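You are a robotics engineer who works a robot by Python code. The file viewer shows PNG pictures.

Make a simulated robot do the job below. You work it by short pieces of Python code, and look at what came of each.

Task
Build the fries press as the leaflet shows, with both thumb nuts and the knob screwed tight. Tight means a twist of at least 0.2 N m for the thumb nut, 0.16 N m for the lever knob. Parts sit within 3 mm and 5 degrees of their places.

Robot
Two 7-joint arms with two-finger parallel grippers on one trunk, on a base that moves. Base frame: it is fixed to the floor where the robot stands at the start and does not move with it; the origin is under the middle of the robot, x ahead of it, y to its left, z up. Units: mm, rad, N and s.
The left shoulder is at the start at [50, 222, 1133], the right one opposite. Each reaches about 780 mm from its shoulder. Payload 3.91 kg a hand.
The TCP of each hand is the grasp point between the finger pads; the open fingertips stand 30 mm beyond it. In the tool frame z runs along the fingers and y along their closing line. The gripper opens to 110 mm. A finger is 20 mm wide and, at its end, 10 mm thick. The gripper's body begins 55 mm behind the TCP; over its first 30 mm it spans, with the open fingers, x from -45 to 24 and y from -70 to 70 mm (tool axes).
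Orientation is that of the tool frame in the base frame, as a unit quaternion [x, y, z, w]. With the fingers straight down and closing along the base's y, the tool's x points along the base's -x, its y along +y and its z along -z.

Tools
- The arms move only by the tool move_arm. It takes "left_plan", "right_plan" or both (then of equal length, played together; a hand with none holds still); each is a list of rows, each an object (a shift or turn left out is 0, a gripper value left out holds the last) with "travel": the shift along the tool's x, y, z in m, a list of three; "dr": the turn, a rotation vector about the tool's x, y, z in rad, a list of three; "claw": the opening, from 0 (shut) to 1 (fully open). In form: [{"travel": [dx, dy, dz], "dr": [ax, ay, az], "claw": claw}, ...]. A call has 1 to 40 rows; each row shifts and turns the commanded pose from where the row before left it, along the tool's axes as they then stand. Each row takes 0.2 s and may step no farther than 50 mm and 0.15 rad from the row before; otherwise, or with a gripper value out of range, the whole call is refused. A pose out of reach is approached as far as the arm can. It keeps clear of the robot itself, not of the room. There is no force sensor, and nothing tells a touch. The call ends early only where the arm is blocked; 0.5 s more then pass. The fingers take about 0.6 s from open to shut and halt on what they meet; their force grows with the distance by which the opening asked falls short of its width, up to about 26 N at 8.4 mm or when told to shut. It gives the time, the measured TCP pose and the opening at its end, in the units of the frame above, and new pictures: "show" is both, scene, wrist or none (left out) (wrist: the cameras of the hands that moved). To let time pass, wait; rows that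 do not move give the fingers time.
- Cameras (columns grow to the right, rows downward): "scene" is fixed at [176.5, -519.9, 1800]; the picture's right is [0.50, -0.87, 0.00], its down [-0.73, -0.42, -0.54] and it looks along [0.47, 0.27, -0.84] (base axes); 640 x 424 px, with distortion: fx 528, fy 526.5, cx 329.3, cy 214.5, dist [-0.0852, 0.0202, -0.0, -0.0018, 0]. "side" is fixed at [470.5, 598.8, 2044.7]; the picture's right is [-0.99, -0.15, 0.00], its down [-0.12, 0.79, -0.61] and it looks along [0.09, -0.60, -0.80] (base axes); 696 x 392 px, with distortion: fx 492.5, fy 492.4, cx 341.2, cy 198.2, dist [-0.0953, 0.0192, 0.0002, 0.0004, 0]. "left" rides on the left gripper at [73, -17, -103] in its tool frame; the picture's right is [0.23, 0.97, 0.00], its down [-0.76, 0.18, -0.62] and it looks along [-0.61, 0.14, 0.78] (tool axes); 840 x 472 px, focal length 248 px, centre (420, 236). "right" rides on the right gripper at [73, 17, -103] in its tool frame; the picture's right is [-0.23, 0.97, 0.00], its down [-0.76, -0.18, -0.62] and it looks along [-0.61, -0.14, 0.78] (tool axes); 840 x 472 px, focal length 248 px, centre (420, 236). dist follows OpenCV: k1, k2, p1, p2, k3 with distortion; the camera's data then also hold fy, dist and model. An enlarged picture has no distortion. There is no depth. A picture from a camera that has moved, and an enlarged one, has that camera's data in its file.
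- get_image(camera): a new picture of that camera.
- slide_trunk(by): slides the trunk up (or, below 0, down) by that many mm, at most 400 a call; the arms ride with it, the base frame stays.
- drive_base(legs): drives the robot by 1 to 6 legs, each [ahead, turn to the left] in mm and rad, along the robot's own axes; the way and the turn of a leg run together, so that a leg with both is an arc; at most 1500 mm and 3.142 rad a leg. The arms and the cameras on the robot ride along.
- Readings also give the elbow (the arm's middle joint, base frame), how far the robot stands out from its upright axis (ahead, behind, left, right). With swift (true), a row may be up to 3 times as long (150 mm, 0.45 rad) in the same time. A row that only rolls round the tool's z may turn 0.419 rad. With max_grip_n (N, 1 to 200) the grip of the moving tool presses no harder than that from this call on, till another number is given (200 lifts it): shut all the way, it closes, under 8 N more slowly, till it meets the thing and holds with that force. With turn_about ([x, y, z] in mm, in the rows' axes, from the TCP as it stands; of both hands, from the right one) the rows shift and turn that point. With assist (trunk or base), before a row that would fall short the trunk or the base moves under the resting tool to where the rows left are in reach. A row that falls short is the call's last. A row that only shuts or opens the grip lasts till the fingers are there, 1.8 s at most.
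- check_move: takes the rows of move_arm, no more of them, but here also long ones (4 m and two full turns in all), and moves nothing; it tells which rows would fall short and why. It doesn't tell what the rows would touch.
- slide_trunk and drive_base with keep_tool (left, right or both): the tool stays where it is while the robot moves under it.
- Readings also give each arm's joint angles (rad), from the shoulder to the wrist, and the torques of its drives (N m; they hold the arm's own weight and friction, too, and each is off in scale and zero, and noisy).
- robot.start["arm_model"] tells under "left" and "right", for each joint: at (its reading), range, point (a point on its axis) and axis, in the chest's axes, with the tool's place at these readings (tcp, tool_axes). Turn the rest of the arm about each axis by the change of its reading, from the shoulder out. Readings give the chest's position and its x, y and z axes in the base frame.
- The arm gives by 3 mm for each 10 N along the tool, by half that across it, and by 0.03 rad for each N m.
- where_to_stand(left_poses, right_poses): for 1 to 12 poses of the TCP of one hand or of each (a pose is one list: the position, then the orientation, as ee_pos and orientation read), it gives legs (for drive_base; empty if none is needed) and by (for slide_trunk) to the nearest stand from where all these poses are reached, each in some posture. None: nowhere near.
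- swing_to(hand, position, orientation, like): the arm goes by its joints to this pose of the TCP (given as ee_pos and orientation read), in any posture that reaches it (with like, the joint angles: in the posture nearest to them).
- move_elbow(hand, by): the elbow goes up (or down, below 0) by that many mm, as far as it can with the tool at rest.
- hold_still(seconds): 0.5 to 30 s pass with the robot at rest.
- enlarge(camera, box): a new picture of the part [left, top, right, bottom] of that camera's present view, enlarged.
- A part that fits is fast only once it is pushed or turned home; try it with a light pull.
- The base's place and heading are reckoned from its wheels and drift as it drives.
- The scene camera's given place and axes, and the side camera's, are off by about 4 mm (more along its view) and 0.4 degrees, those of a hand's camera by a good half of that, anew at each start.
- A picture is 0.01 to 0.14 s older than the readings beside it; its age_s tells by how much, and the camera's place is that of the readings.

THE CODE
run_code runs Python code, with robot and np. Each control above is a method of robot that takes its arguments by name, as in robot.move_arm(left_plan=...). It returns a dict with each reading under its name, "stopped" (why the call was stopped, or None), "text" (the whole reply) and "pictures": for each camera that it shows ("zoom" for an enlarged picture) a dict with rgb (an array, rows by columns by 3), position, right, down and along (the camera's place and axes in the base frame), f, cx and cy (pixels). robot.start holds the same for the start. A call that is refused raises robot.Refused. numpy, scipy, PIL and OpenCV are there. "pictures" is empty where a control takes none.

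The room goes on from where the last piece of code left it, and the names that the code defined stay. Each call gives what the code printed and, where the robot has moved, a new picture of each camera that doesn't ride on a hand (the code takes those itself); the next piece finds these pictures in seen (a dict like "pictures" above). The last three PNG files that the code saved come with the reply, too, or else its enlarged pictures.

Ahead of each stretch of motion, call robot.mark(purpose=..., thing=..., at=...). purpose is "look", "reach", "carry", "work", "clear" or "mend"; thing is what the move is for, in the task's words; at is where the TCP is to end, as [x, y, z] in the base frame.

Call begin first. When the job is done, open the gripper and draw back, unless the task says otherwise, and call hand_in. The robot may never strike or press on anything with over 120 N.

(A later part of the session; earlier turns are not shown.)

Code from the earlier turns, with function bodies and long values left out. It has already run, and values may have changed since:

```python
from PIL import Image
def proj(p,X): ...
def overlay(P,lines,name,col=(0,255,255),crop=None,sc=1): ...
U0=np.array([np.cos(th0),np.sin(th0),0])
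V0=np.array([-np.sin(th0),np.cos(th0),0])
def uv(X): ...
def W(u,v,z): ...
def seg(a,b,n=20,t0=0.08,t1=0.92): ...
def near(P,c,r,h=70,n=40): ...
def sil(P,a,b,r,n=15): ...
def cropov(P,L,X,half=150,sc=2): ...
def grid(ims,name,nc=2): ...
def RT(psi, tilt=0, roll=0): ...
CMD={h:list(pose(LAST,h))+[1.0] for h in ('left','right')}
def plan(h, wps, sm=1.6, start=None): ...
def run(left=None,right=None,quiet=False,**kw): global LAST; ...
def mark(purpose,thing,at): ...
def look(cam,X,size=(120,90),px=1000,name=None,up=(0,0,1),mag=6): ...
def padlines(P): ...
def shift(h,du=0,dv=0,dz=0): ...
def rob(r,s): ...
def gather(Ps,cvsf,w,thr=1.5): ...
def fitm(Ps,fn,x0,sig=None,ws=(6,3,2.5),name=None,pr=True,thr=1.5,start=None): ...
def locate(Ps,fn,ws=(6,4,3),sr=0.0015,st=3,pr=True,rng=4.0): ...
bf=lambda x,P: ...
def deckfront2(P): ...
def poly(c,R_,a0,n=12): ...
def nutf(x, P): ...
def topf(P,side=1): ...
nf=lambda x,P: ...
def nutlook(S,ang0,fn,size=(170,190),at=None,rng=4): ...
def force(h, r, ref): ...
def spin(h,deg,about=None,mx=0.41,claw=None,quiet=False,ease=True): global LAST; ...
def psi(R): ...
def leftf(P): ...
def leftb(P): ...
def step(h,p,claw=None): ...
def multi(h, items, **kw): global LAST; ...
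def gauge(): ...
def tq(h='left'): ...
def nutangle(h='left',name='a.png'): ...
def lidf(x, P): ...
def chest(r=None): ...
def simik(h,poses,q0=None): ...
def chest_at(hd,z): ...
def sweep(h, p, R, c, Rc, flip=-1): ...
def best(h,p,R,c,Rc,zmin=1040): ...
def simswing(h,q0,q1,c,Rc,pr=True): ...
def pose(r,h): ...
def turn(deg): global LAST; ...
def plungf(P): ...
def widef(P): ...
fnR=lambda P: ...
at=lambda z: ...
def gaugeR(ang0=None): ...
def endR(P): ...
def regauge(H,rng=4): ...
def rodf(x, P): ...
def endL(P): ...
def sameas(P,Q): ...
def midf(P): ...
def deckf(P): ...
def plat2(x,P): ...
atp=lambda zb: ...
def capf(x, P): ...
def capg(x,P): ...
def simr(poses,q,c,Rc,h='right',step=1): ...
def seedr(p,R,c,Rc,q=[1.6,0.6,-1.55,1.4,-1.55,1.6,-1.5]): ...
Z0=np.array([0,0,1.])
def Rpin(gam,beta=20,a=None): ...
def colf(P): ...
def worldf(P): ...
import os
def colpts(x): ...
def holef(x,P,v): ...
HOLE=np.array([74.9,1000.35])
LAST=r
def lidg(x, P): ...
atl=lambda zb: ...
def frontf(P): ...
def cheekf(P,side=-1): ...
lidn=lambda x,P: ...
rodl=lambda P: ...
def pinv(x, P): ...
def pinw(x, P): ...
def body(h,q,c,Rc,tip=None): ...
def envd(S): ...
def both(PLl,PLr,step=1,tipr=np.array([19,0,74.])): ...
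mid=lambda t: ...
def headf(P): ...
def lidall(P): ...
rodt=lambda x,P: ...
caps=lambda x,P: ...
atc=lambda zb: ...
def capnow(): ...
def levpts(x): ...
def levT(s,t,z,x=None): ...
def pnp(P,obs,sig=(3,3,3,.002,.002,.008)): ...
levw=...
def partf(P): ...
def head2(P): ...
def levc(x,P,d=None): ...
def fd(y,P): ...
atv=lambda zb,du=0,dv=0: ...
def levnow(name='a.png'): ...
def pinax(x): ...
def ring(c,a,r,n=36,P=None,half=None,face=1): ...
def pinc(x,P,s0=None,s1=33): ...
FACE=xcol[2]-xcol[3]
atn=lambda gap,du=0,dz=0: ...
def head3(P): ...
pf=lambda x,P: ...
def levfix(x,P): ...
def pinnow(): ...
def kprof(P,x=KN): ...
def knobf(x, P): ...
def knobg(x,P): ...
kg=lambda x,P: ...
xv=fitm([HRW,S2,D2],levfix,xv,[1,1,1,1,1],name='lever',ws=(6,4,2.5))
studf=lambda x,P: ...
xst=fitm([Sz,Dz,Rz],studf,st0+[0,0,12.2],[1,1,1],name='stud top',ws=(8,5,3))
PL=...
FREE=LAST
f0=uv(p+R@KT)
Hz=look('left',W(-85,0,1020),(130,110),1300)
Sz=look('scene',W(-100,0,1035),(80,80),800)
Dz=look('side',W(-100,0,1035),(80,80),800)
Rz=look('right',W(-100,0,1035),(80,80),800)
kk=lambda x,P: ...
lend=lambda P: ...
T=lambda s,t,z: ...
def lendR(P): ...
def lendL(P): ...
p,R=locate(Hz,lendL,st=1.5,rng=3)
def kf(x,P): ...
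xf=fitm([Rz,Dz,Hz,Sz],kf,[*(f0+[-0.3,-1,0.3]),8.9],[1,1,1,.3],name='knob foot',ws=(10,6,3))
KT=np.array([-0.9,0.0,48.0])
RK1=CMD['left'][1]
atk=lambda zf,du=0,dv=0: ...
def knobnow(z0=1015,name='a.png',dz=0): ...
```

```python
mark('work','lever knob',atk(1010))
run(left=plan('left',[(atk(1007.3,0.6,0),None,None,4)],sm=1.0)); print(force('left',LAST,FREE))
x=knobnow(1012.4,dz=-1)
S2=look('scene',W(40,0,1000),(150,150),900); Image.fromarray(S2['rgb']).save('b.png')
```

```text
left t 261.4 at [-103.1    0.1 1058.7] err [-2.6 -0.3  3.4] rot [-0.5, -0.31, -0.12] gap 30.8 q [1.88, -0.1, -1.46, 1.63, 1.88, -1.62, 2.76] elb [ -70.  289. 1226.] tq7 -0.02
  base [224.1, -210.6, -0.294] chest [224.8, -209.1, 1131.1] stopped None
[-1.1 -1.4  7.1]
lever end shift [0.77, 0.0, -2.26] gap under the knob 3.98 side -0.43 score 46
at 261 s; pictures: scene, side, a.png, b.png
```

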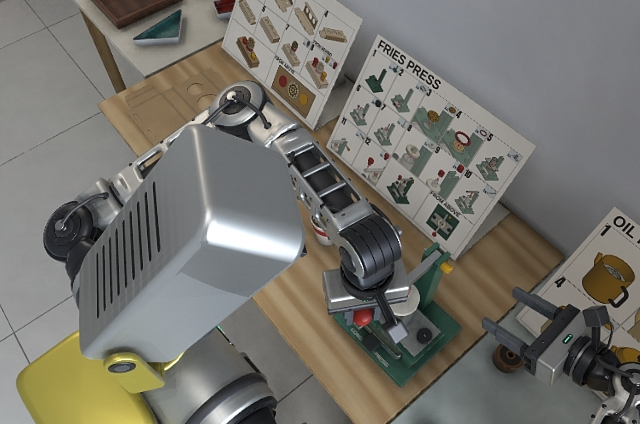

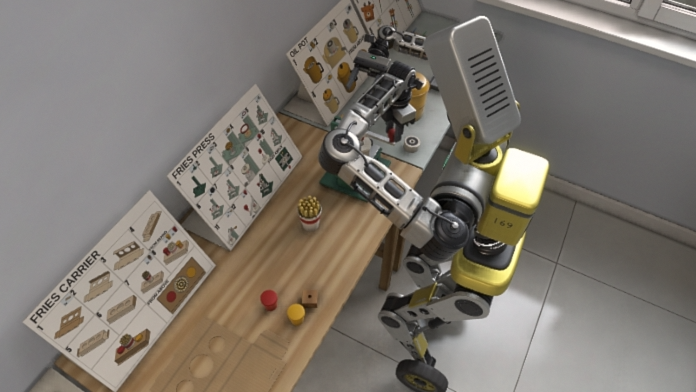

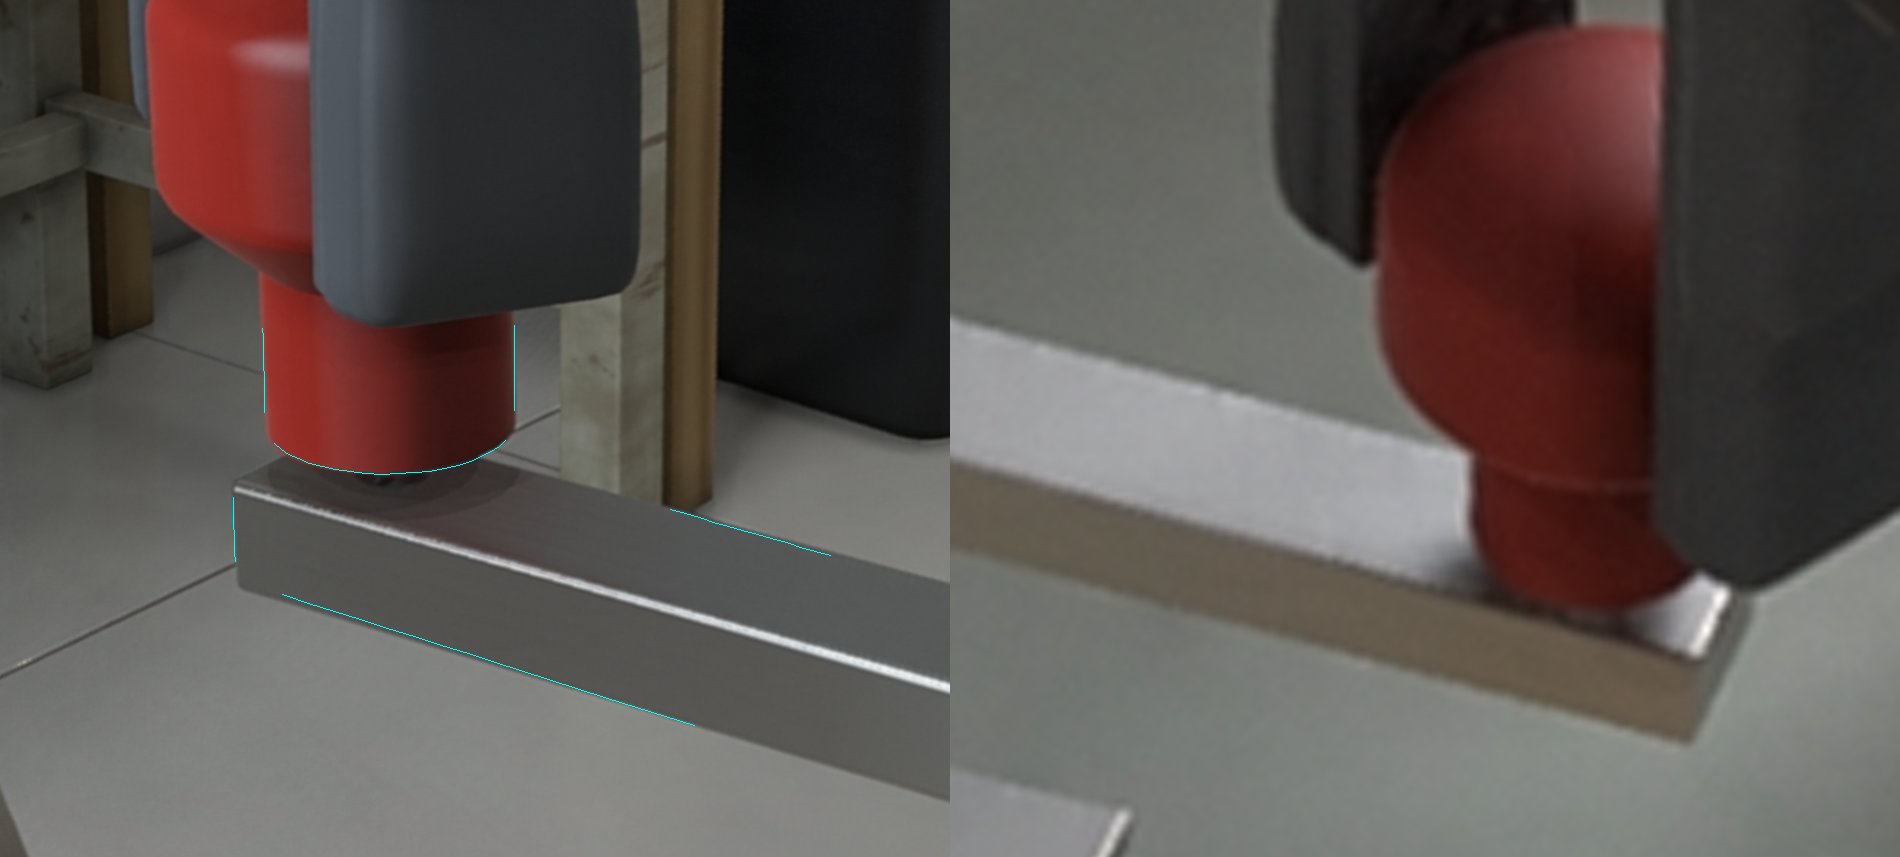

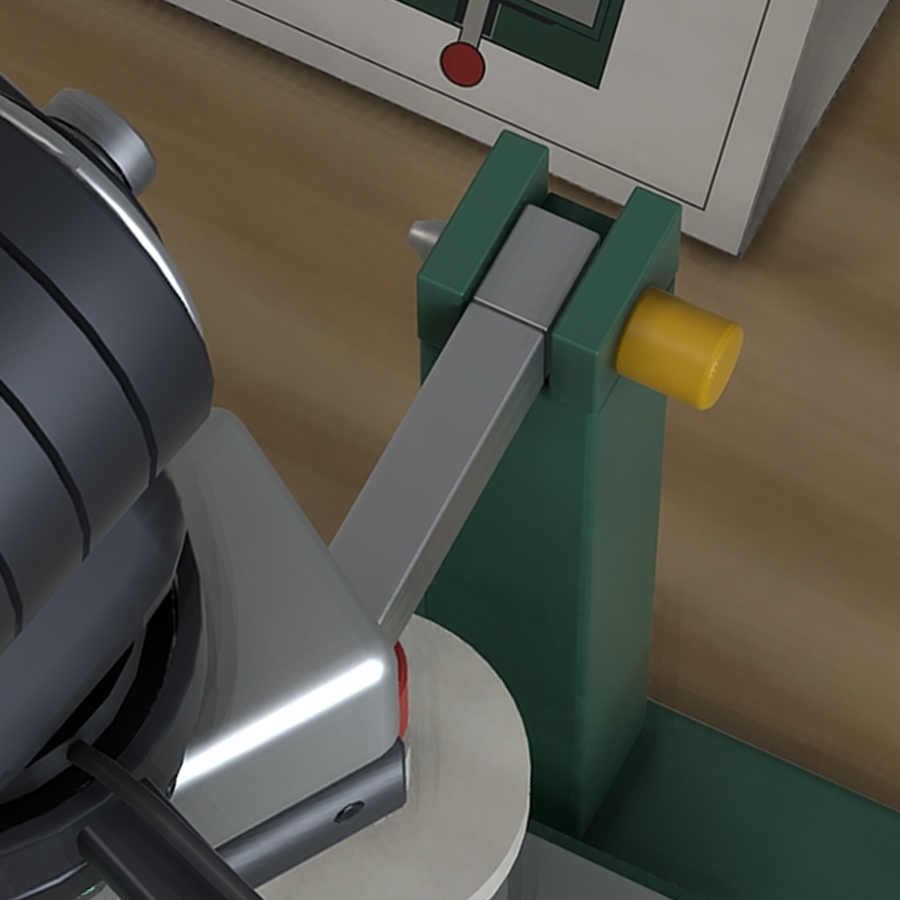

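```python
spin('left',310,about=[KT[0],KT[1],0]); print(force('left',LAST,FREE))
x=knobnow(1011.5,dz=-1.5)
```

```text
left t 264.7 at [-101.7    1.2 1058.1] err [-1.9  0.8  2.8] rot [0.0, -0.49, 0.03] gap 30.6 q [1.74, -0.13, -1.34, 1.62, 1.74, -1.78, -2.62] elb [ -63.  281. 1188.] tq7 -0.13
  base [224.1, -210.6, -0.294] chest [223.8, -208.5, 1133.9] stopped None
[-0.4  1.5  3.5]
lever end shift [0.94, 0.0, -2.02] gap under the knob 3.39 side -0.05 score 64
at 265 s; pictures: scene, side, a.png
```

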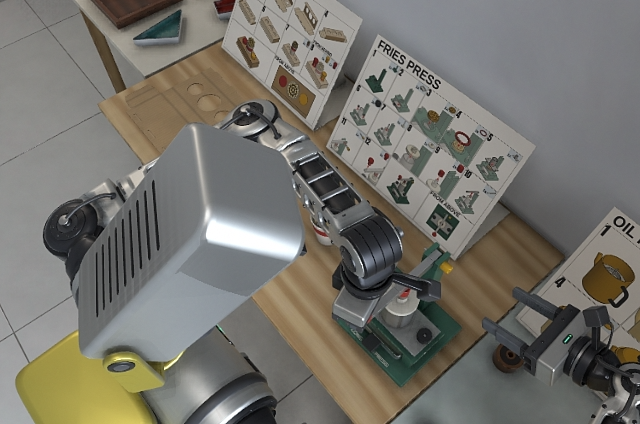

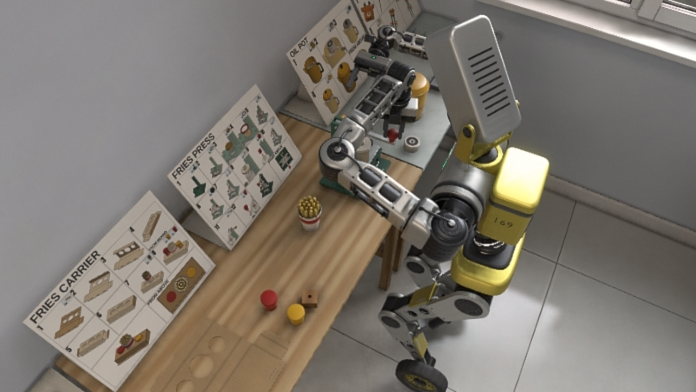

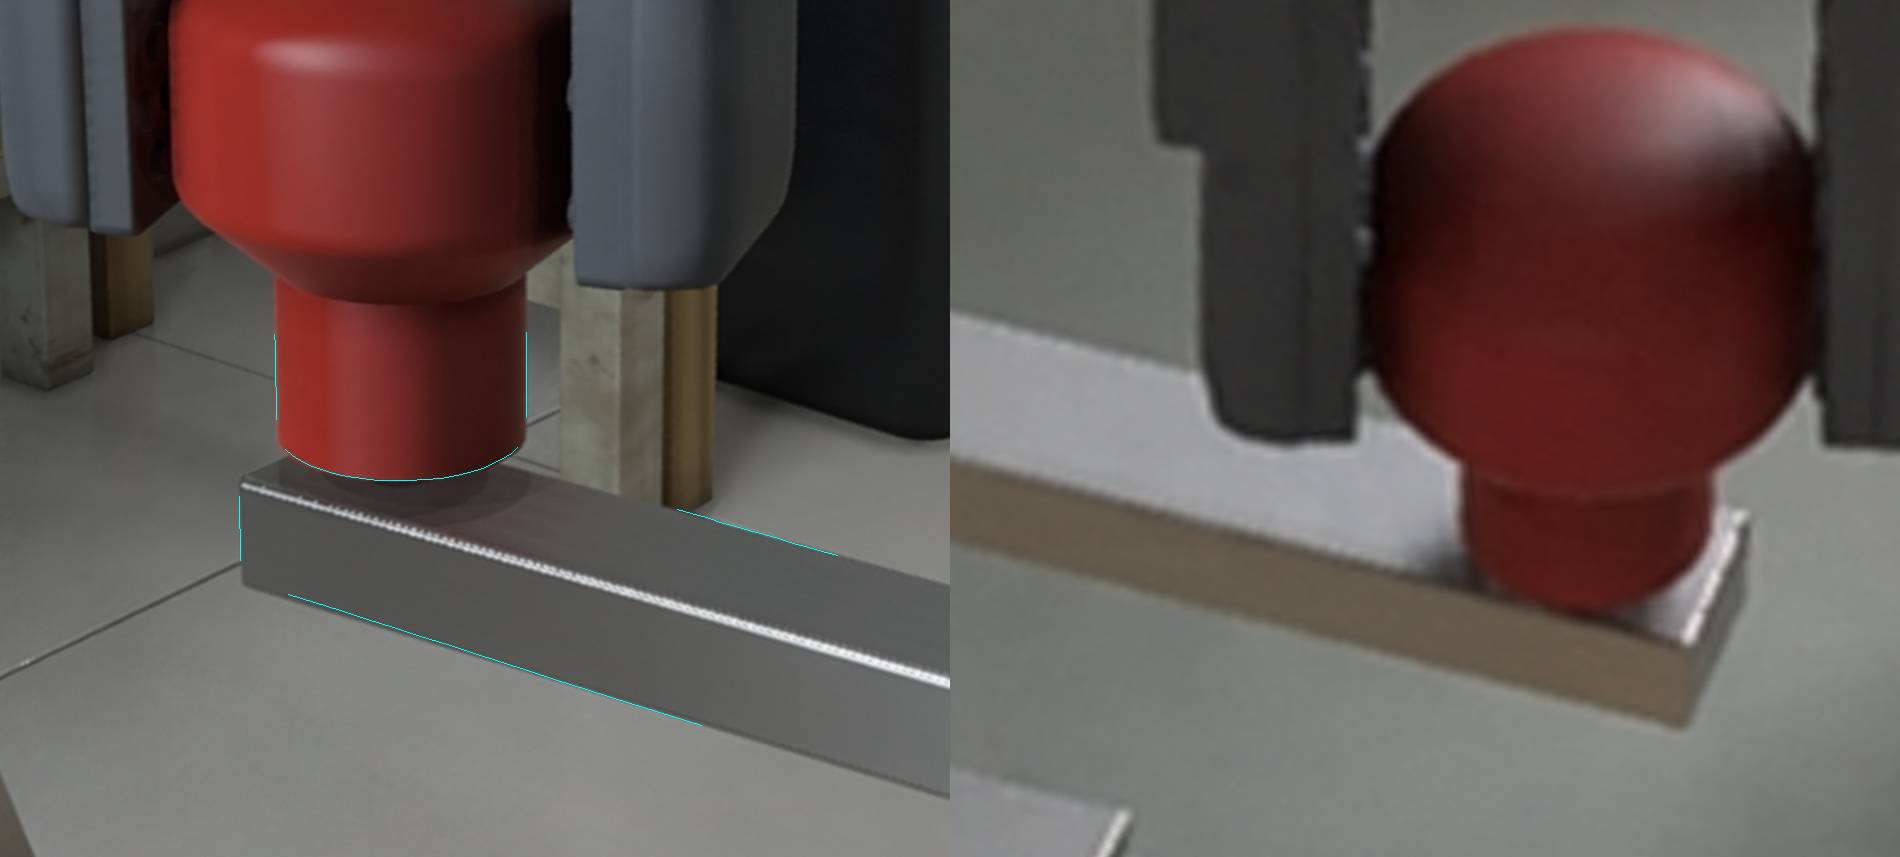

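```python
mark('work','lever knob',W(-100.5,0.5,1055.5))
multi('left',[('claw',0.365),('to',W(xst[0]+0.6,xst[1]-0.5,1055.3)),('spin',-310)]); FREE=LAST
def knobtool(z=47):
    p,R=pose(LAST,'left'); H=look('left',p+R@np.array([0,0,25]),(90,80),900); p,R=H['tool']
    x=fitm([H],knobg,uv(p+R@np.array([0,0,z])),[2,2,.5],pr=False,ws=(25,14,8,4,3)); d=W(*x)-p
    print('knob foot minus TCP (u,v,z)',np.round([d@U0,d@V0,d[2]],2).tolist()); overlay(H,knobg(x,H)+padlines(H),'b.png'); return x
x=knobnow(1011.5,dz=-1); knobtool(45.5)
def levfixed(x0=None):
    S2=look('scene',W(0,0,1010),(230,230),1200); D2=look('side',W(0,0,1010),(230,230),1200)
    Rw=look('right',W(-10,0,1000),(230,130),1600); locate(Rw,lambda P: head3(P)[1:4]+lidall(P),sr=0.002,pr=False)
    return S2,D2,Rw
S2,D2,Rw=levfixed(); grid([cropov(P,levfix(xv,P),W(0,0,1010),600,0.8) for P in (S2,D2)],'c.png')
```

```text
left t 268.5 at [-101.4    1.  1055. ] err [-1.4  0.4 -0.3] rot [0.07, 0.15, -0.01] gap 40.3 q [2.29, -0.14, -1.83, 1.62, 2.31, -1.25, 2.54] elb [-132.  275. 1322.] tq7 -0.05
  base [224.1, -210.6, -0.294] chest [224.3, -208.9, 1133.9] stopped None
lever end shift [0.71, 0.0, -1.92] gap under the knob 3.48 side -0.22 score 50
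knob foot minus TCP (u,v,z) [0.39, -0.56, -44.4]
at 269 s; pictures: scene, side, a.png, b.png, c.png
```

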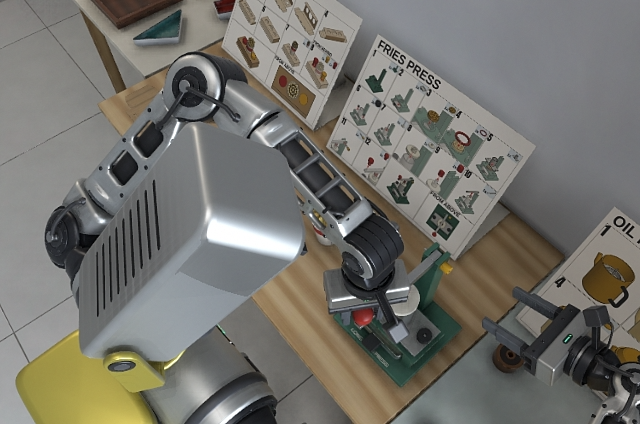

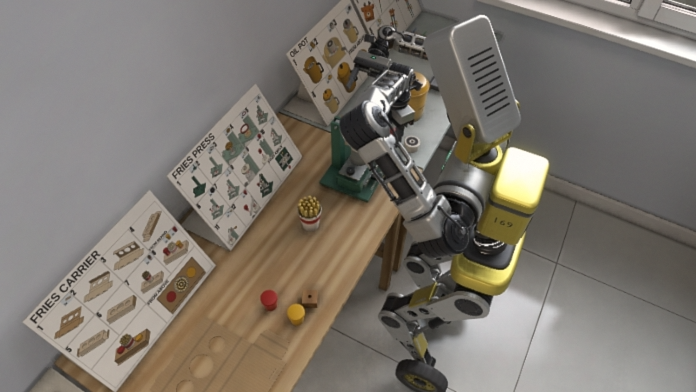

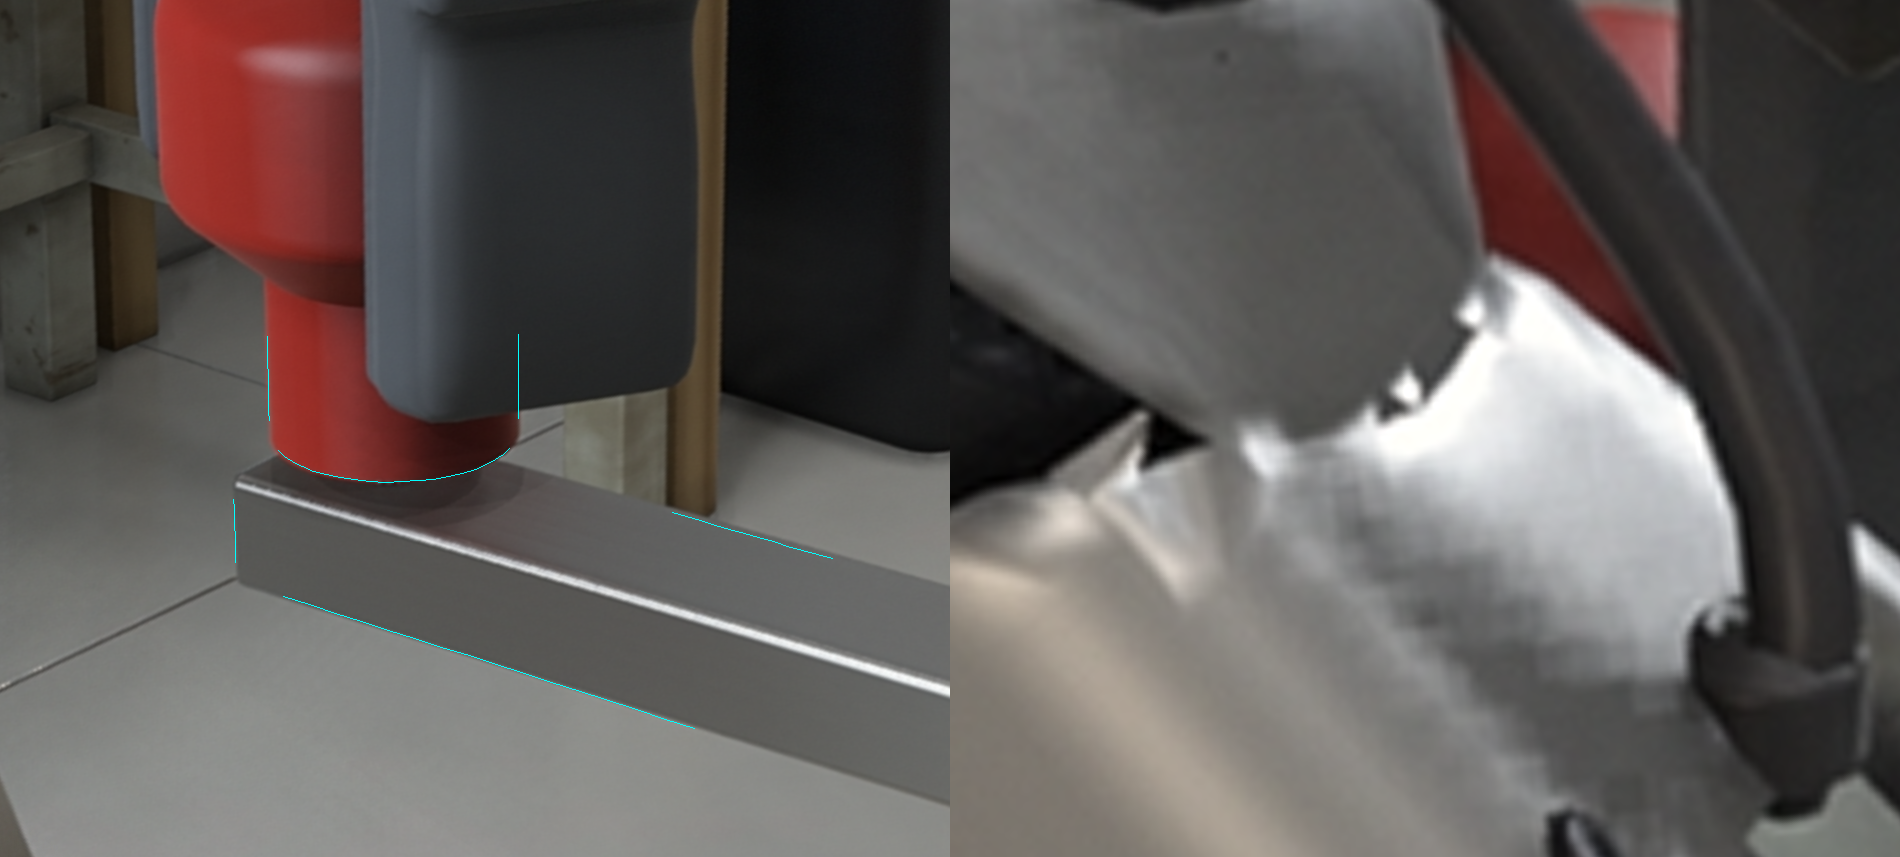

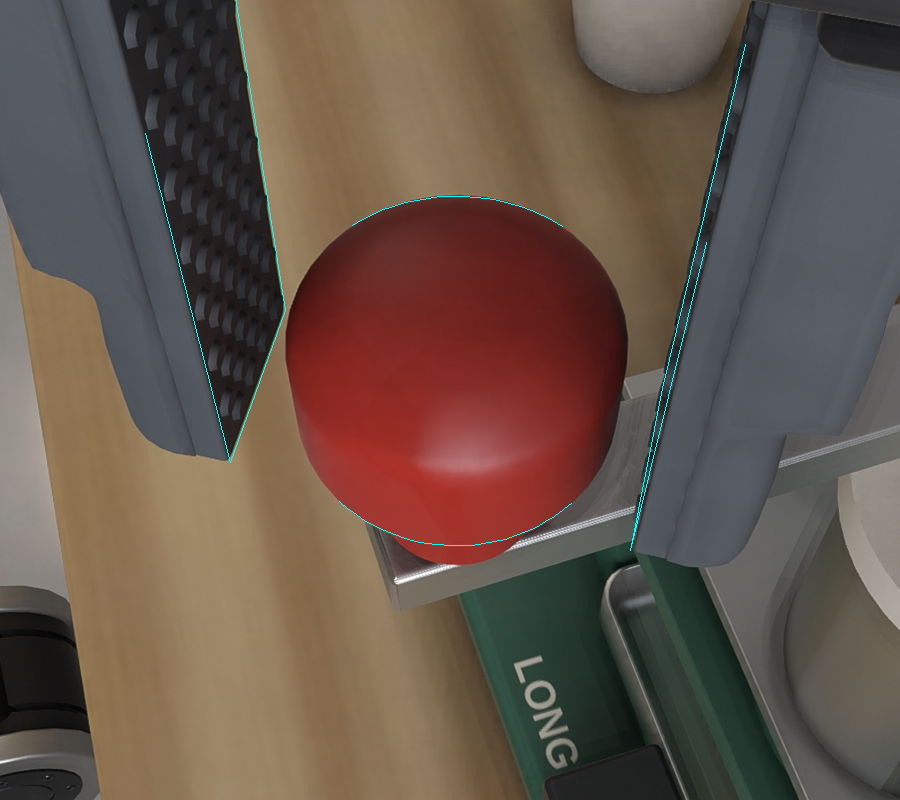

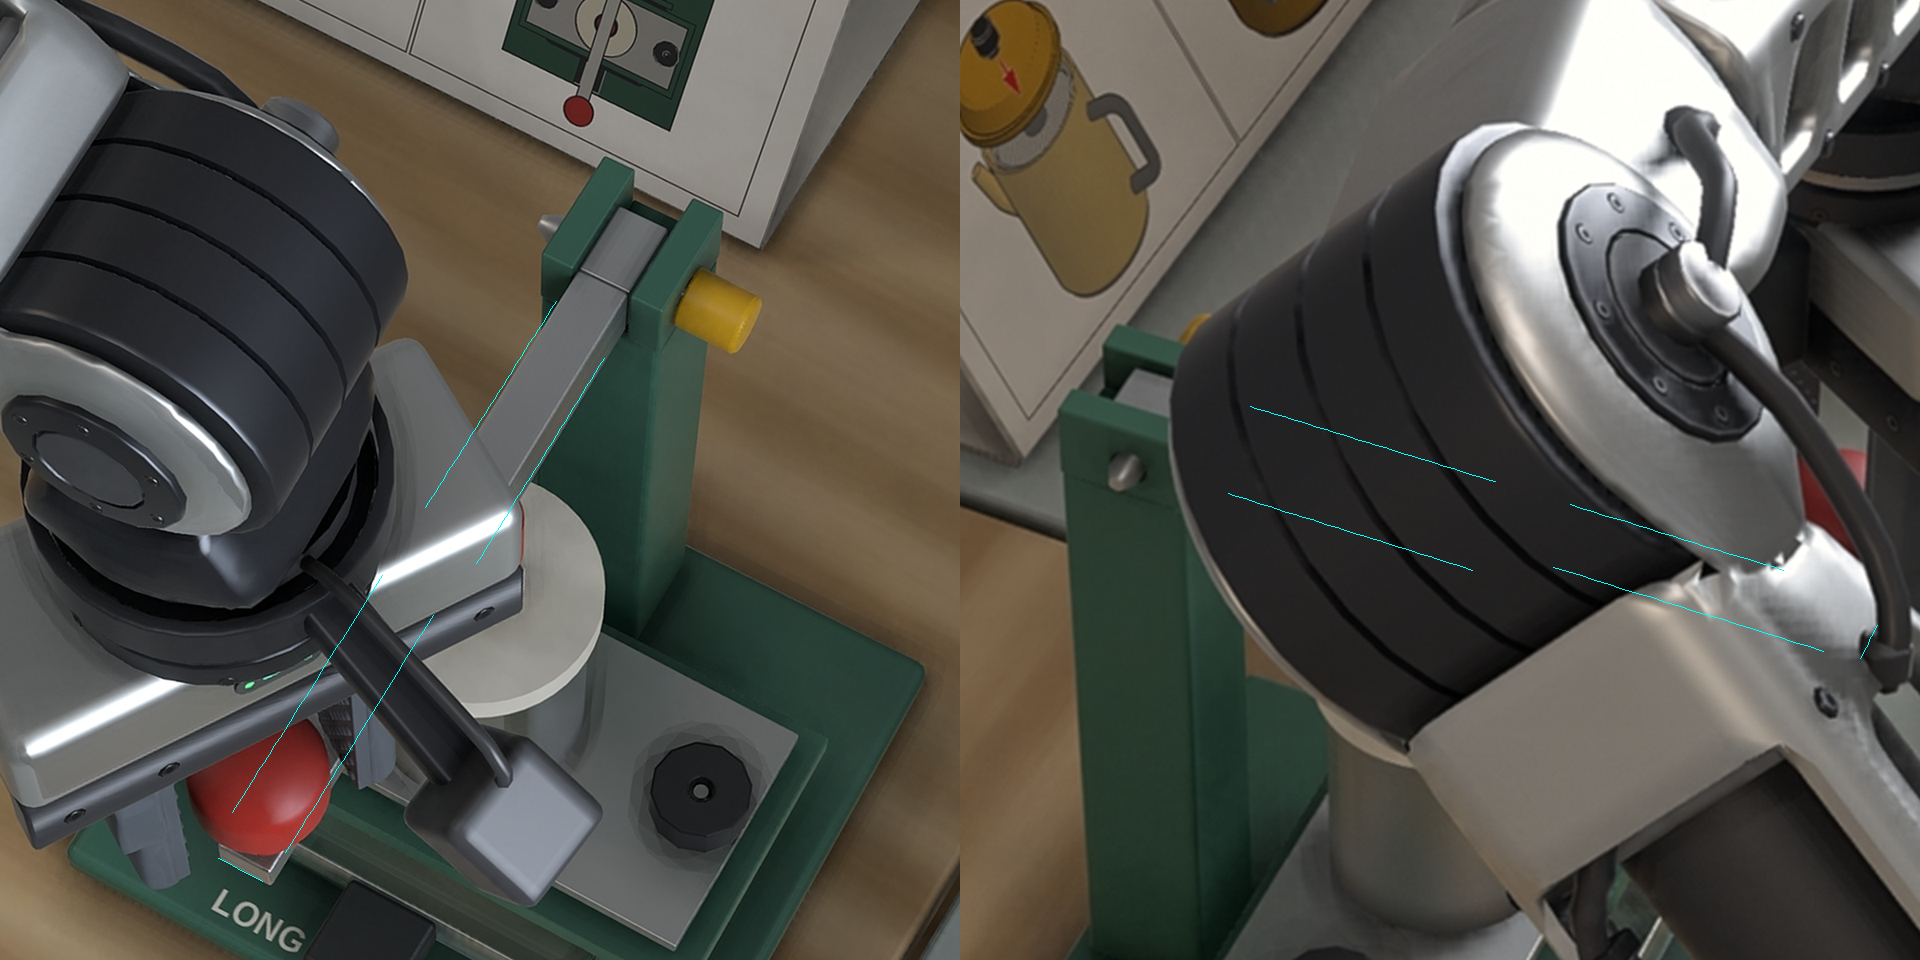

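```python
def pinout(name='b.png'):
    S=look('scene',W(75,-10,1000),(90,90),900); Rw=look('right',W(30,0,990),(200,160),1500); locate(Rw,lambda P: head3(P)[1:4]+lidall(P),sr=0.002,pr=False)
    Rz=look('right',W(75,-20,1000),(70,70),900); sameas(Rz,Rw)
    def hd(x,P):
        c,a=pinax(x); L=sil(P,c-a*15,c-a*2,8.0,10)
        return L+([ring(c-a*0.3,a,7.8,16,P,50),ring(c-a*17.3,a,7.6,16,P,60,-1)])
    best_=None
    for g in (0.3,1.5,2.7):
        x=fitm([S,Rz],hd,[HOLE[0]-0.3,FACE-g,HOLE[1]-0.5,0,0],[1,3,1,2,2],pr=False,ws=(10,6,3))
        D=gather([S,Rz],lambda P: hd(x,P),3); sc=sum(((np.abs(((proj(P,cv)-e)*n).sum(1))<1.5)&ok).sum() for cv,e,n,ok,P in D)
        if best_ is None or sc>best_[0]: best_=(sc,x)
    x=best_[1]; print('pin head gap %.2f'%(FACE-x[1]),np.round(x,2).tolist(),'score',best_[0])
    grid([cropov(P,hd(x,P),W(75,-15,1000),400,1) for P in (S,Rz)],name); return x
xpp=pinout()
```

```text
pin head gap 0.33 [74.43, -17.08, 999.85, -0.32, 2.31] score 80
at 269 s; pictures: b.png
```

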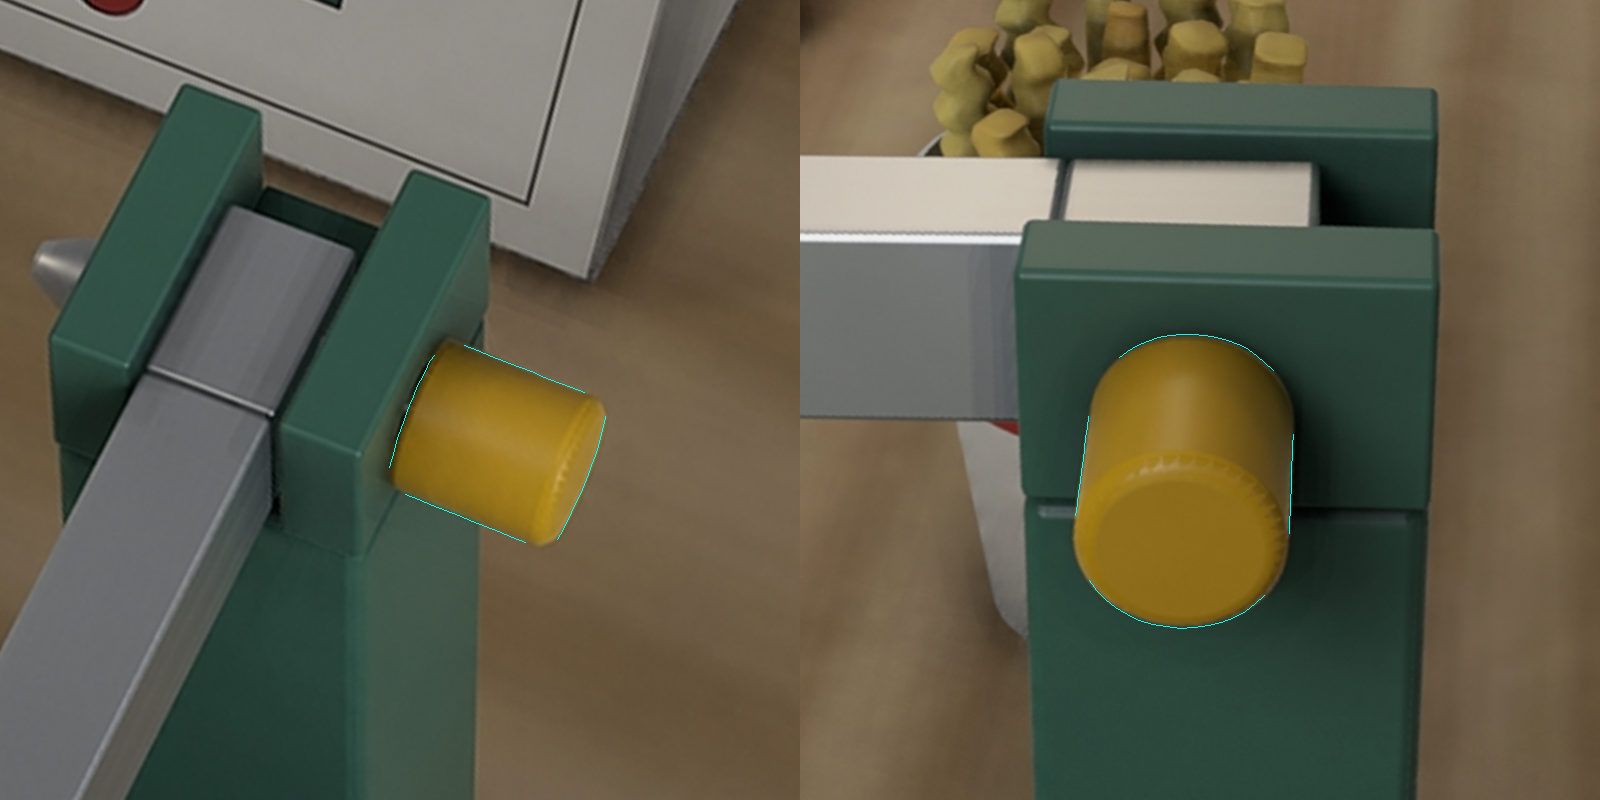

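```python
multi('left',[('to',shift('left',0.3,-0.5,0)),('claw',0.0),('spin',290)])
multi('left',[('claw',0.365),('spin',-270),('claw',0.0),('spin',270)]); print(force('left',LAST,FREE))
x=knobnow(1010.2,dz=-0.5); xpp=pinout()
```

```text
left t 272.2 at [-100.4   -0.3 1056.1] err [-0.8 -0.5  0.8] rot [-0.03, 0.16, -0.09] gap 29.8 q [1.75, -0.13, -1.35, 1.62, 1.76, -1.75, -2.28] elb [ -61.  282. 1188.] tq7 -0.06
  base [224.1, -210.6, -0.294] chest [224.1, -208.7, 1134.1] stopped None
left t 279.1 at [-100.8    1.9 1055.3] err [-1.1  1.7  0. ] rot [-0.32, -0.06, -0.25] gap 29.7 q [1.74, -0.12, -1.35, 1.62, 1.75, -1.76, -2.28] elb [ -63.  281. 1189.] tq7 -0.08
  base [224.1, -210.6, -0.294] chest [223.8, -209.1, 1132.4] stopped None
[ 1.9  1.3 -3.5]
lever end shift [0.86, 0.0, -0.97] gap under the knob 2.09 side -0.10 score 60
pin head gap 1.72 [74.09, -18.48, 999.86, 0.99, -0.09] score 87
at 279 s; pictures: scene, side, a.png, b.png
```

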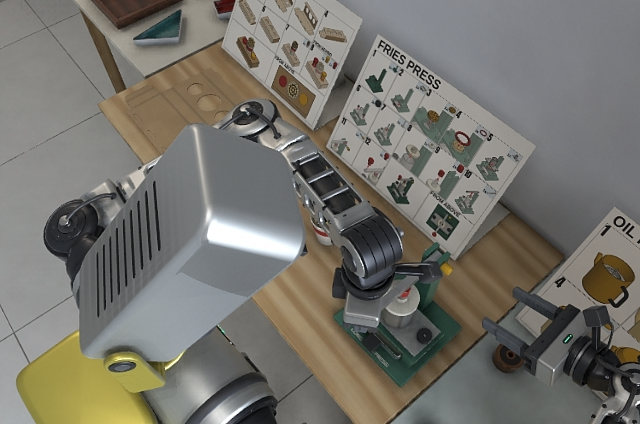

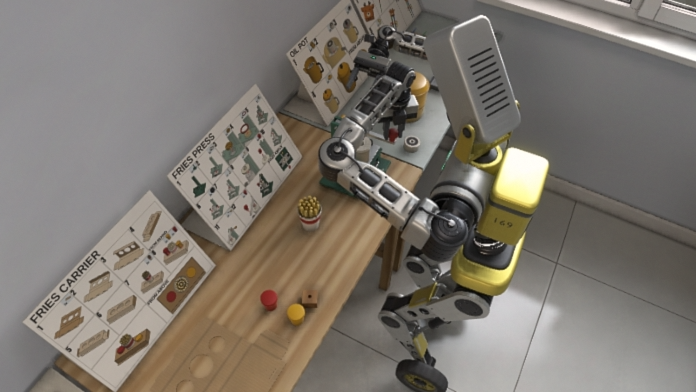

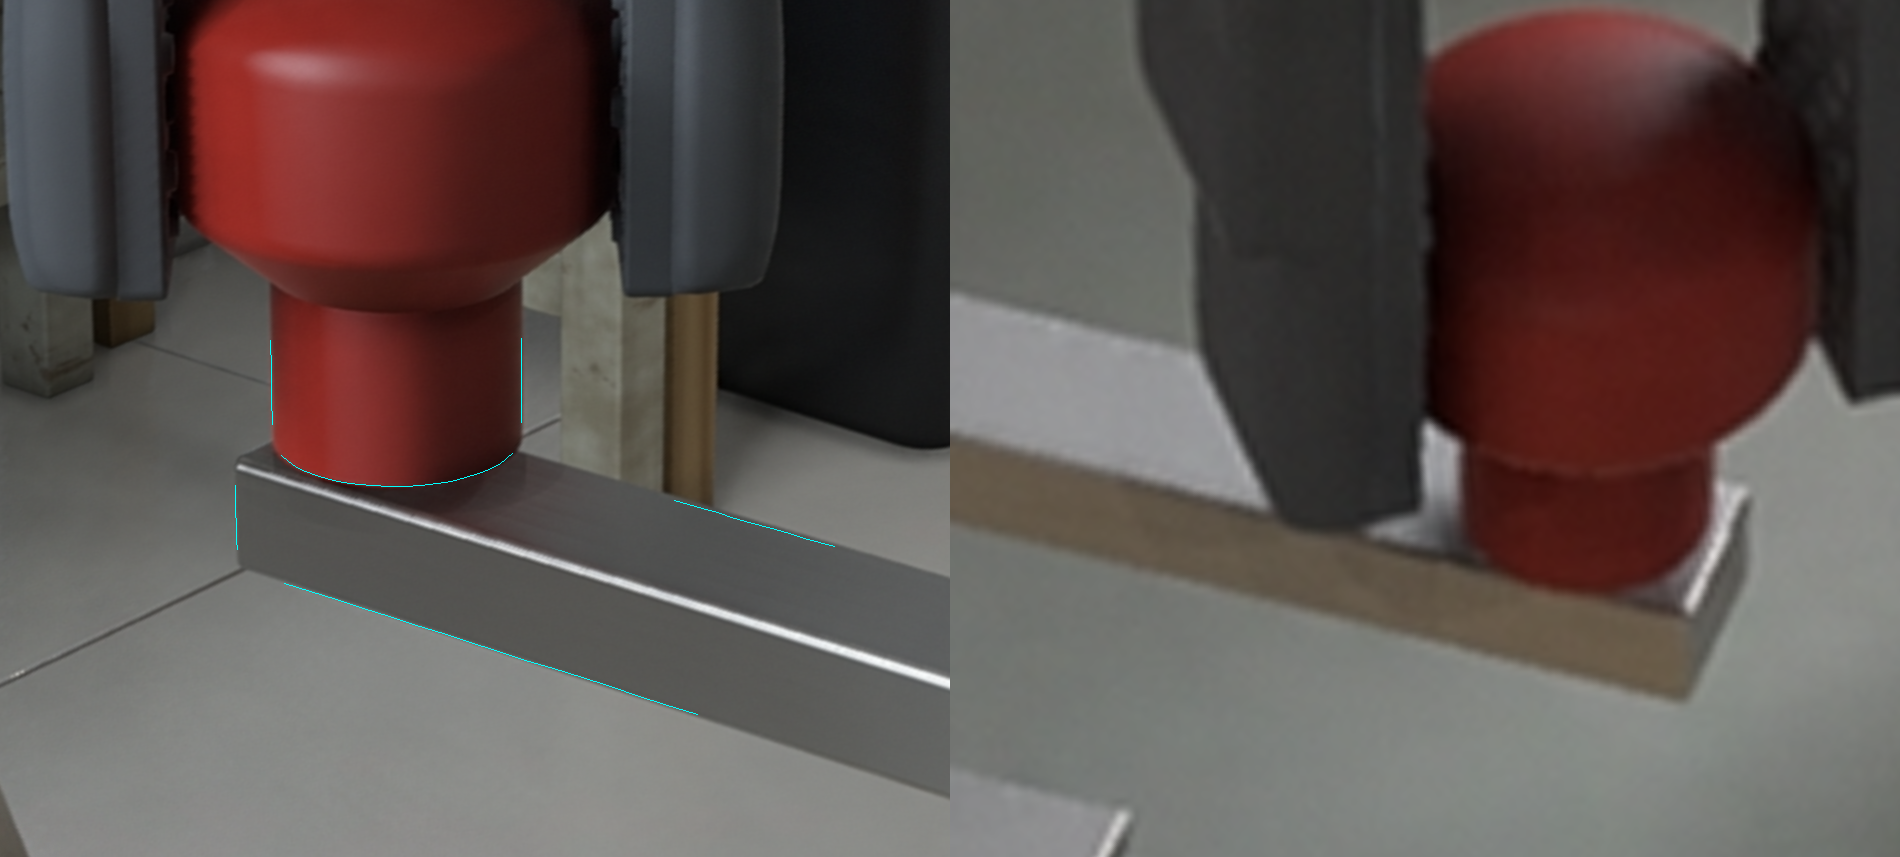

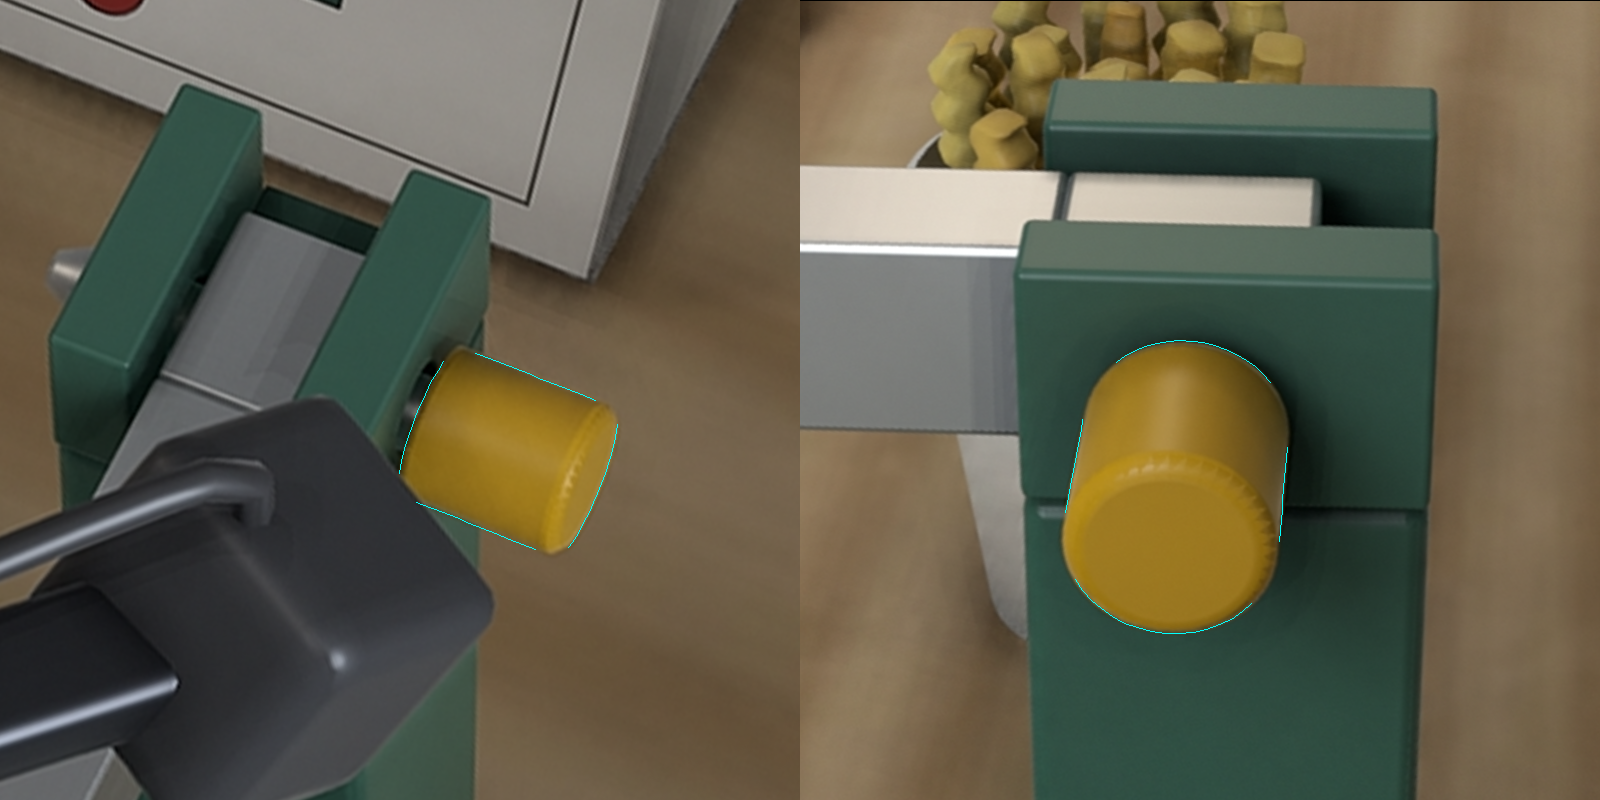

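```python
multi('left',[('claw',0.365),('to',shift('left',0,0,-1.0)),('spin',-270),('claw',0.0),('spin',270)])
multi('left',[('claw',0.365),('spin',-270),('claw',0.0),('spin',270)]); print(force('left',LAST,FREE))
x=knobnow(1009.0,dz=-0.5); xpp=pinout()
```

```text
left t 286.2 at [-100.9    0.5 1054.4] err [-1.2  0.3  0.1] rot [-0.13, -0.19, -0.09] gap 29.7 q [1.74, -0.13, -1.35, 1.62, 1.75, -1.76, -2.28] elb [ -64.  282. 1188.] tq7 -0.06
  base [224.1, -210.6, -0.294] chest [223.7, -209.0, 1131.9] stopped None
left t 292.9 at [-100.2    0.3 1054.2] err [-0.5  0.1 -0.1] rot [0.09, -0.07, 0.0] gap 29.7 q [1.77, -0.12, -1.37, 1.62, 1.78, -1.74, -2.28] elb [ -64.  282. 1194.] tq7 -0.06
  base [224.1, -210.6, -0.294] chest [224.5, -209.9, 1130.6] stopped None
[ 1.7  2.2 -2.2]
lever end shift [0.78, 0.0, -1.22] gap under the knob 0.60 side -0.11 score 59
pin head gap 2.35 [74.2, -19.1, 999.82, 1.22, 2.28] score 90
at 293 s; pictures: scene, side, a.png, b.png
```

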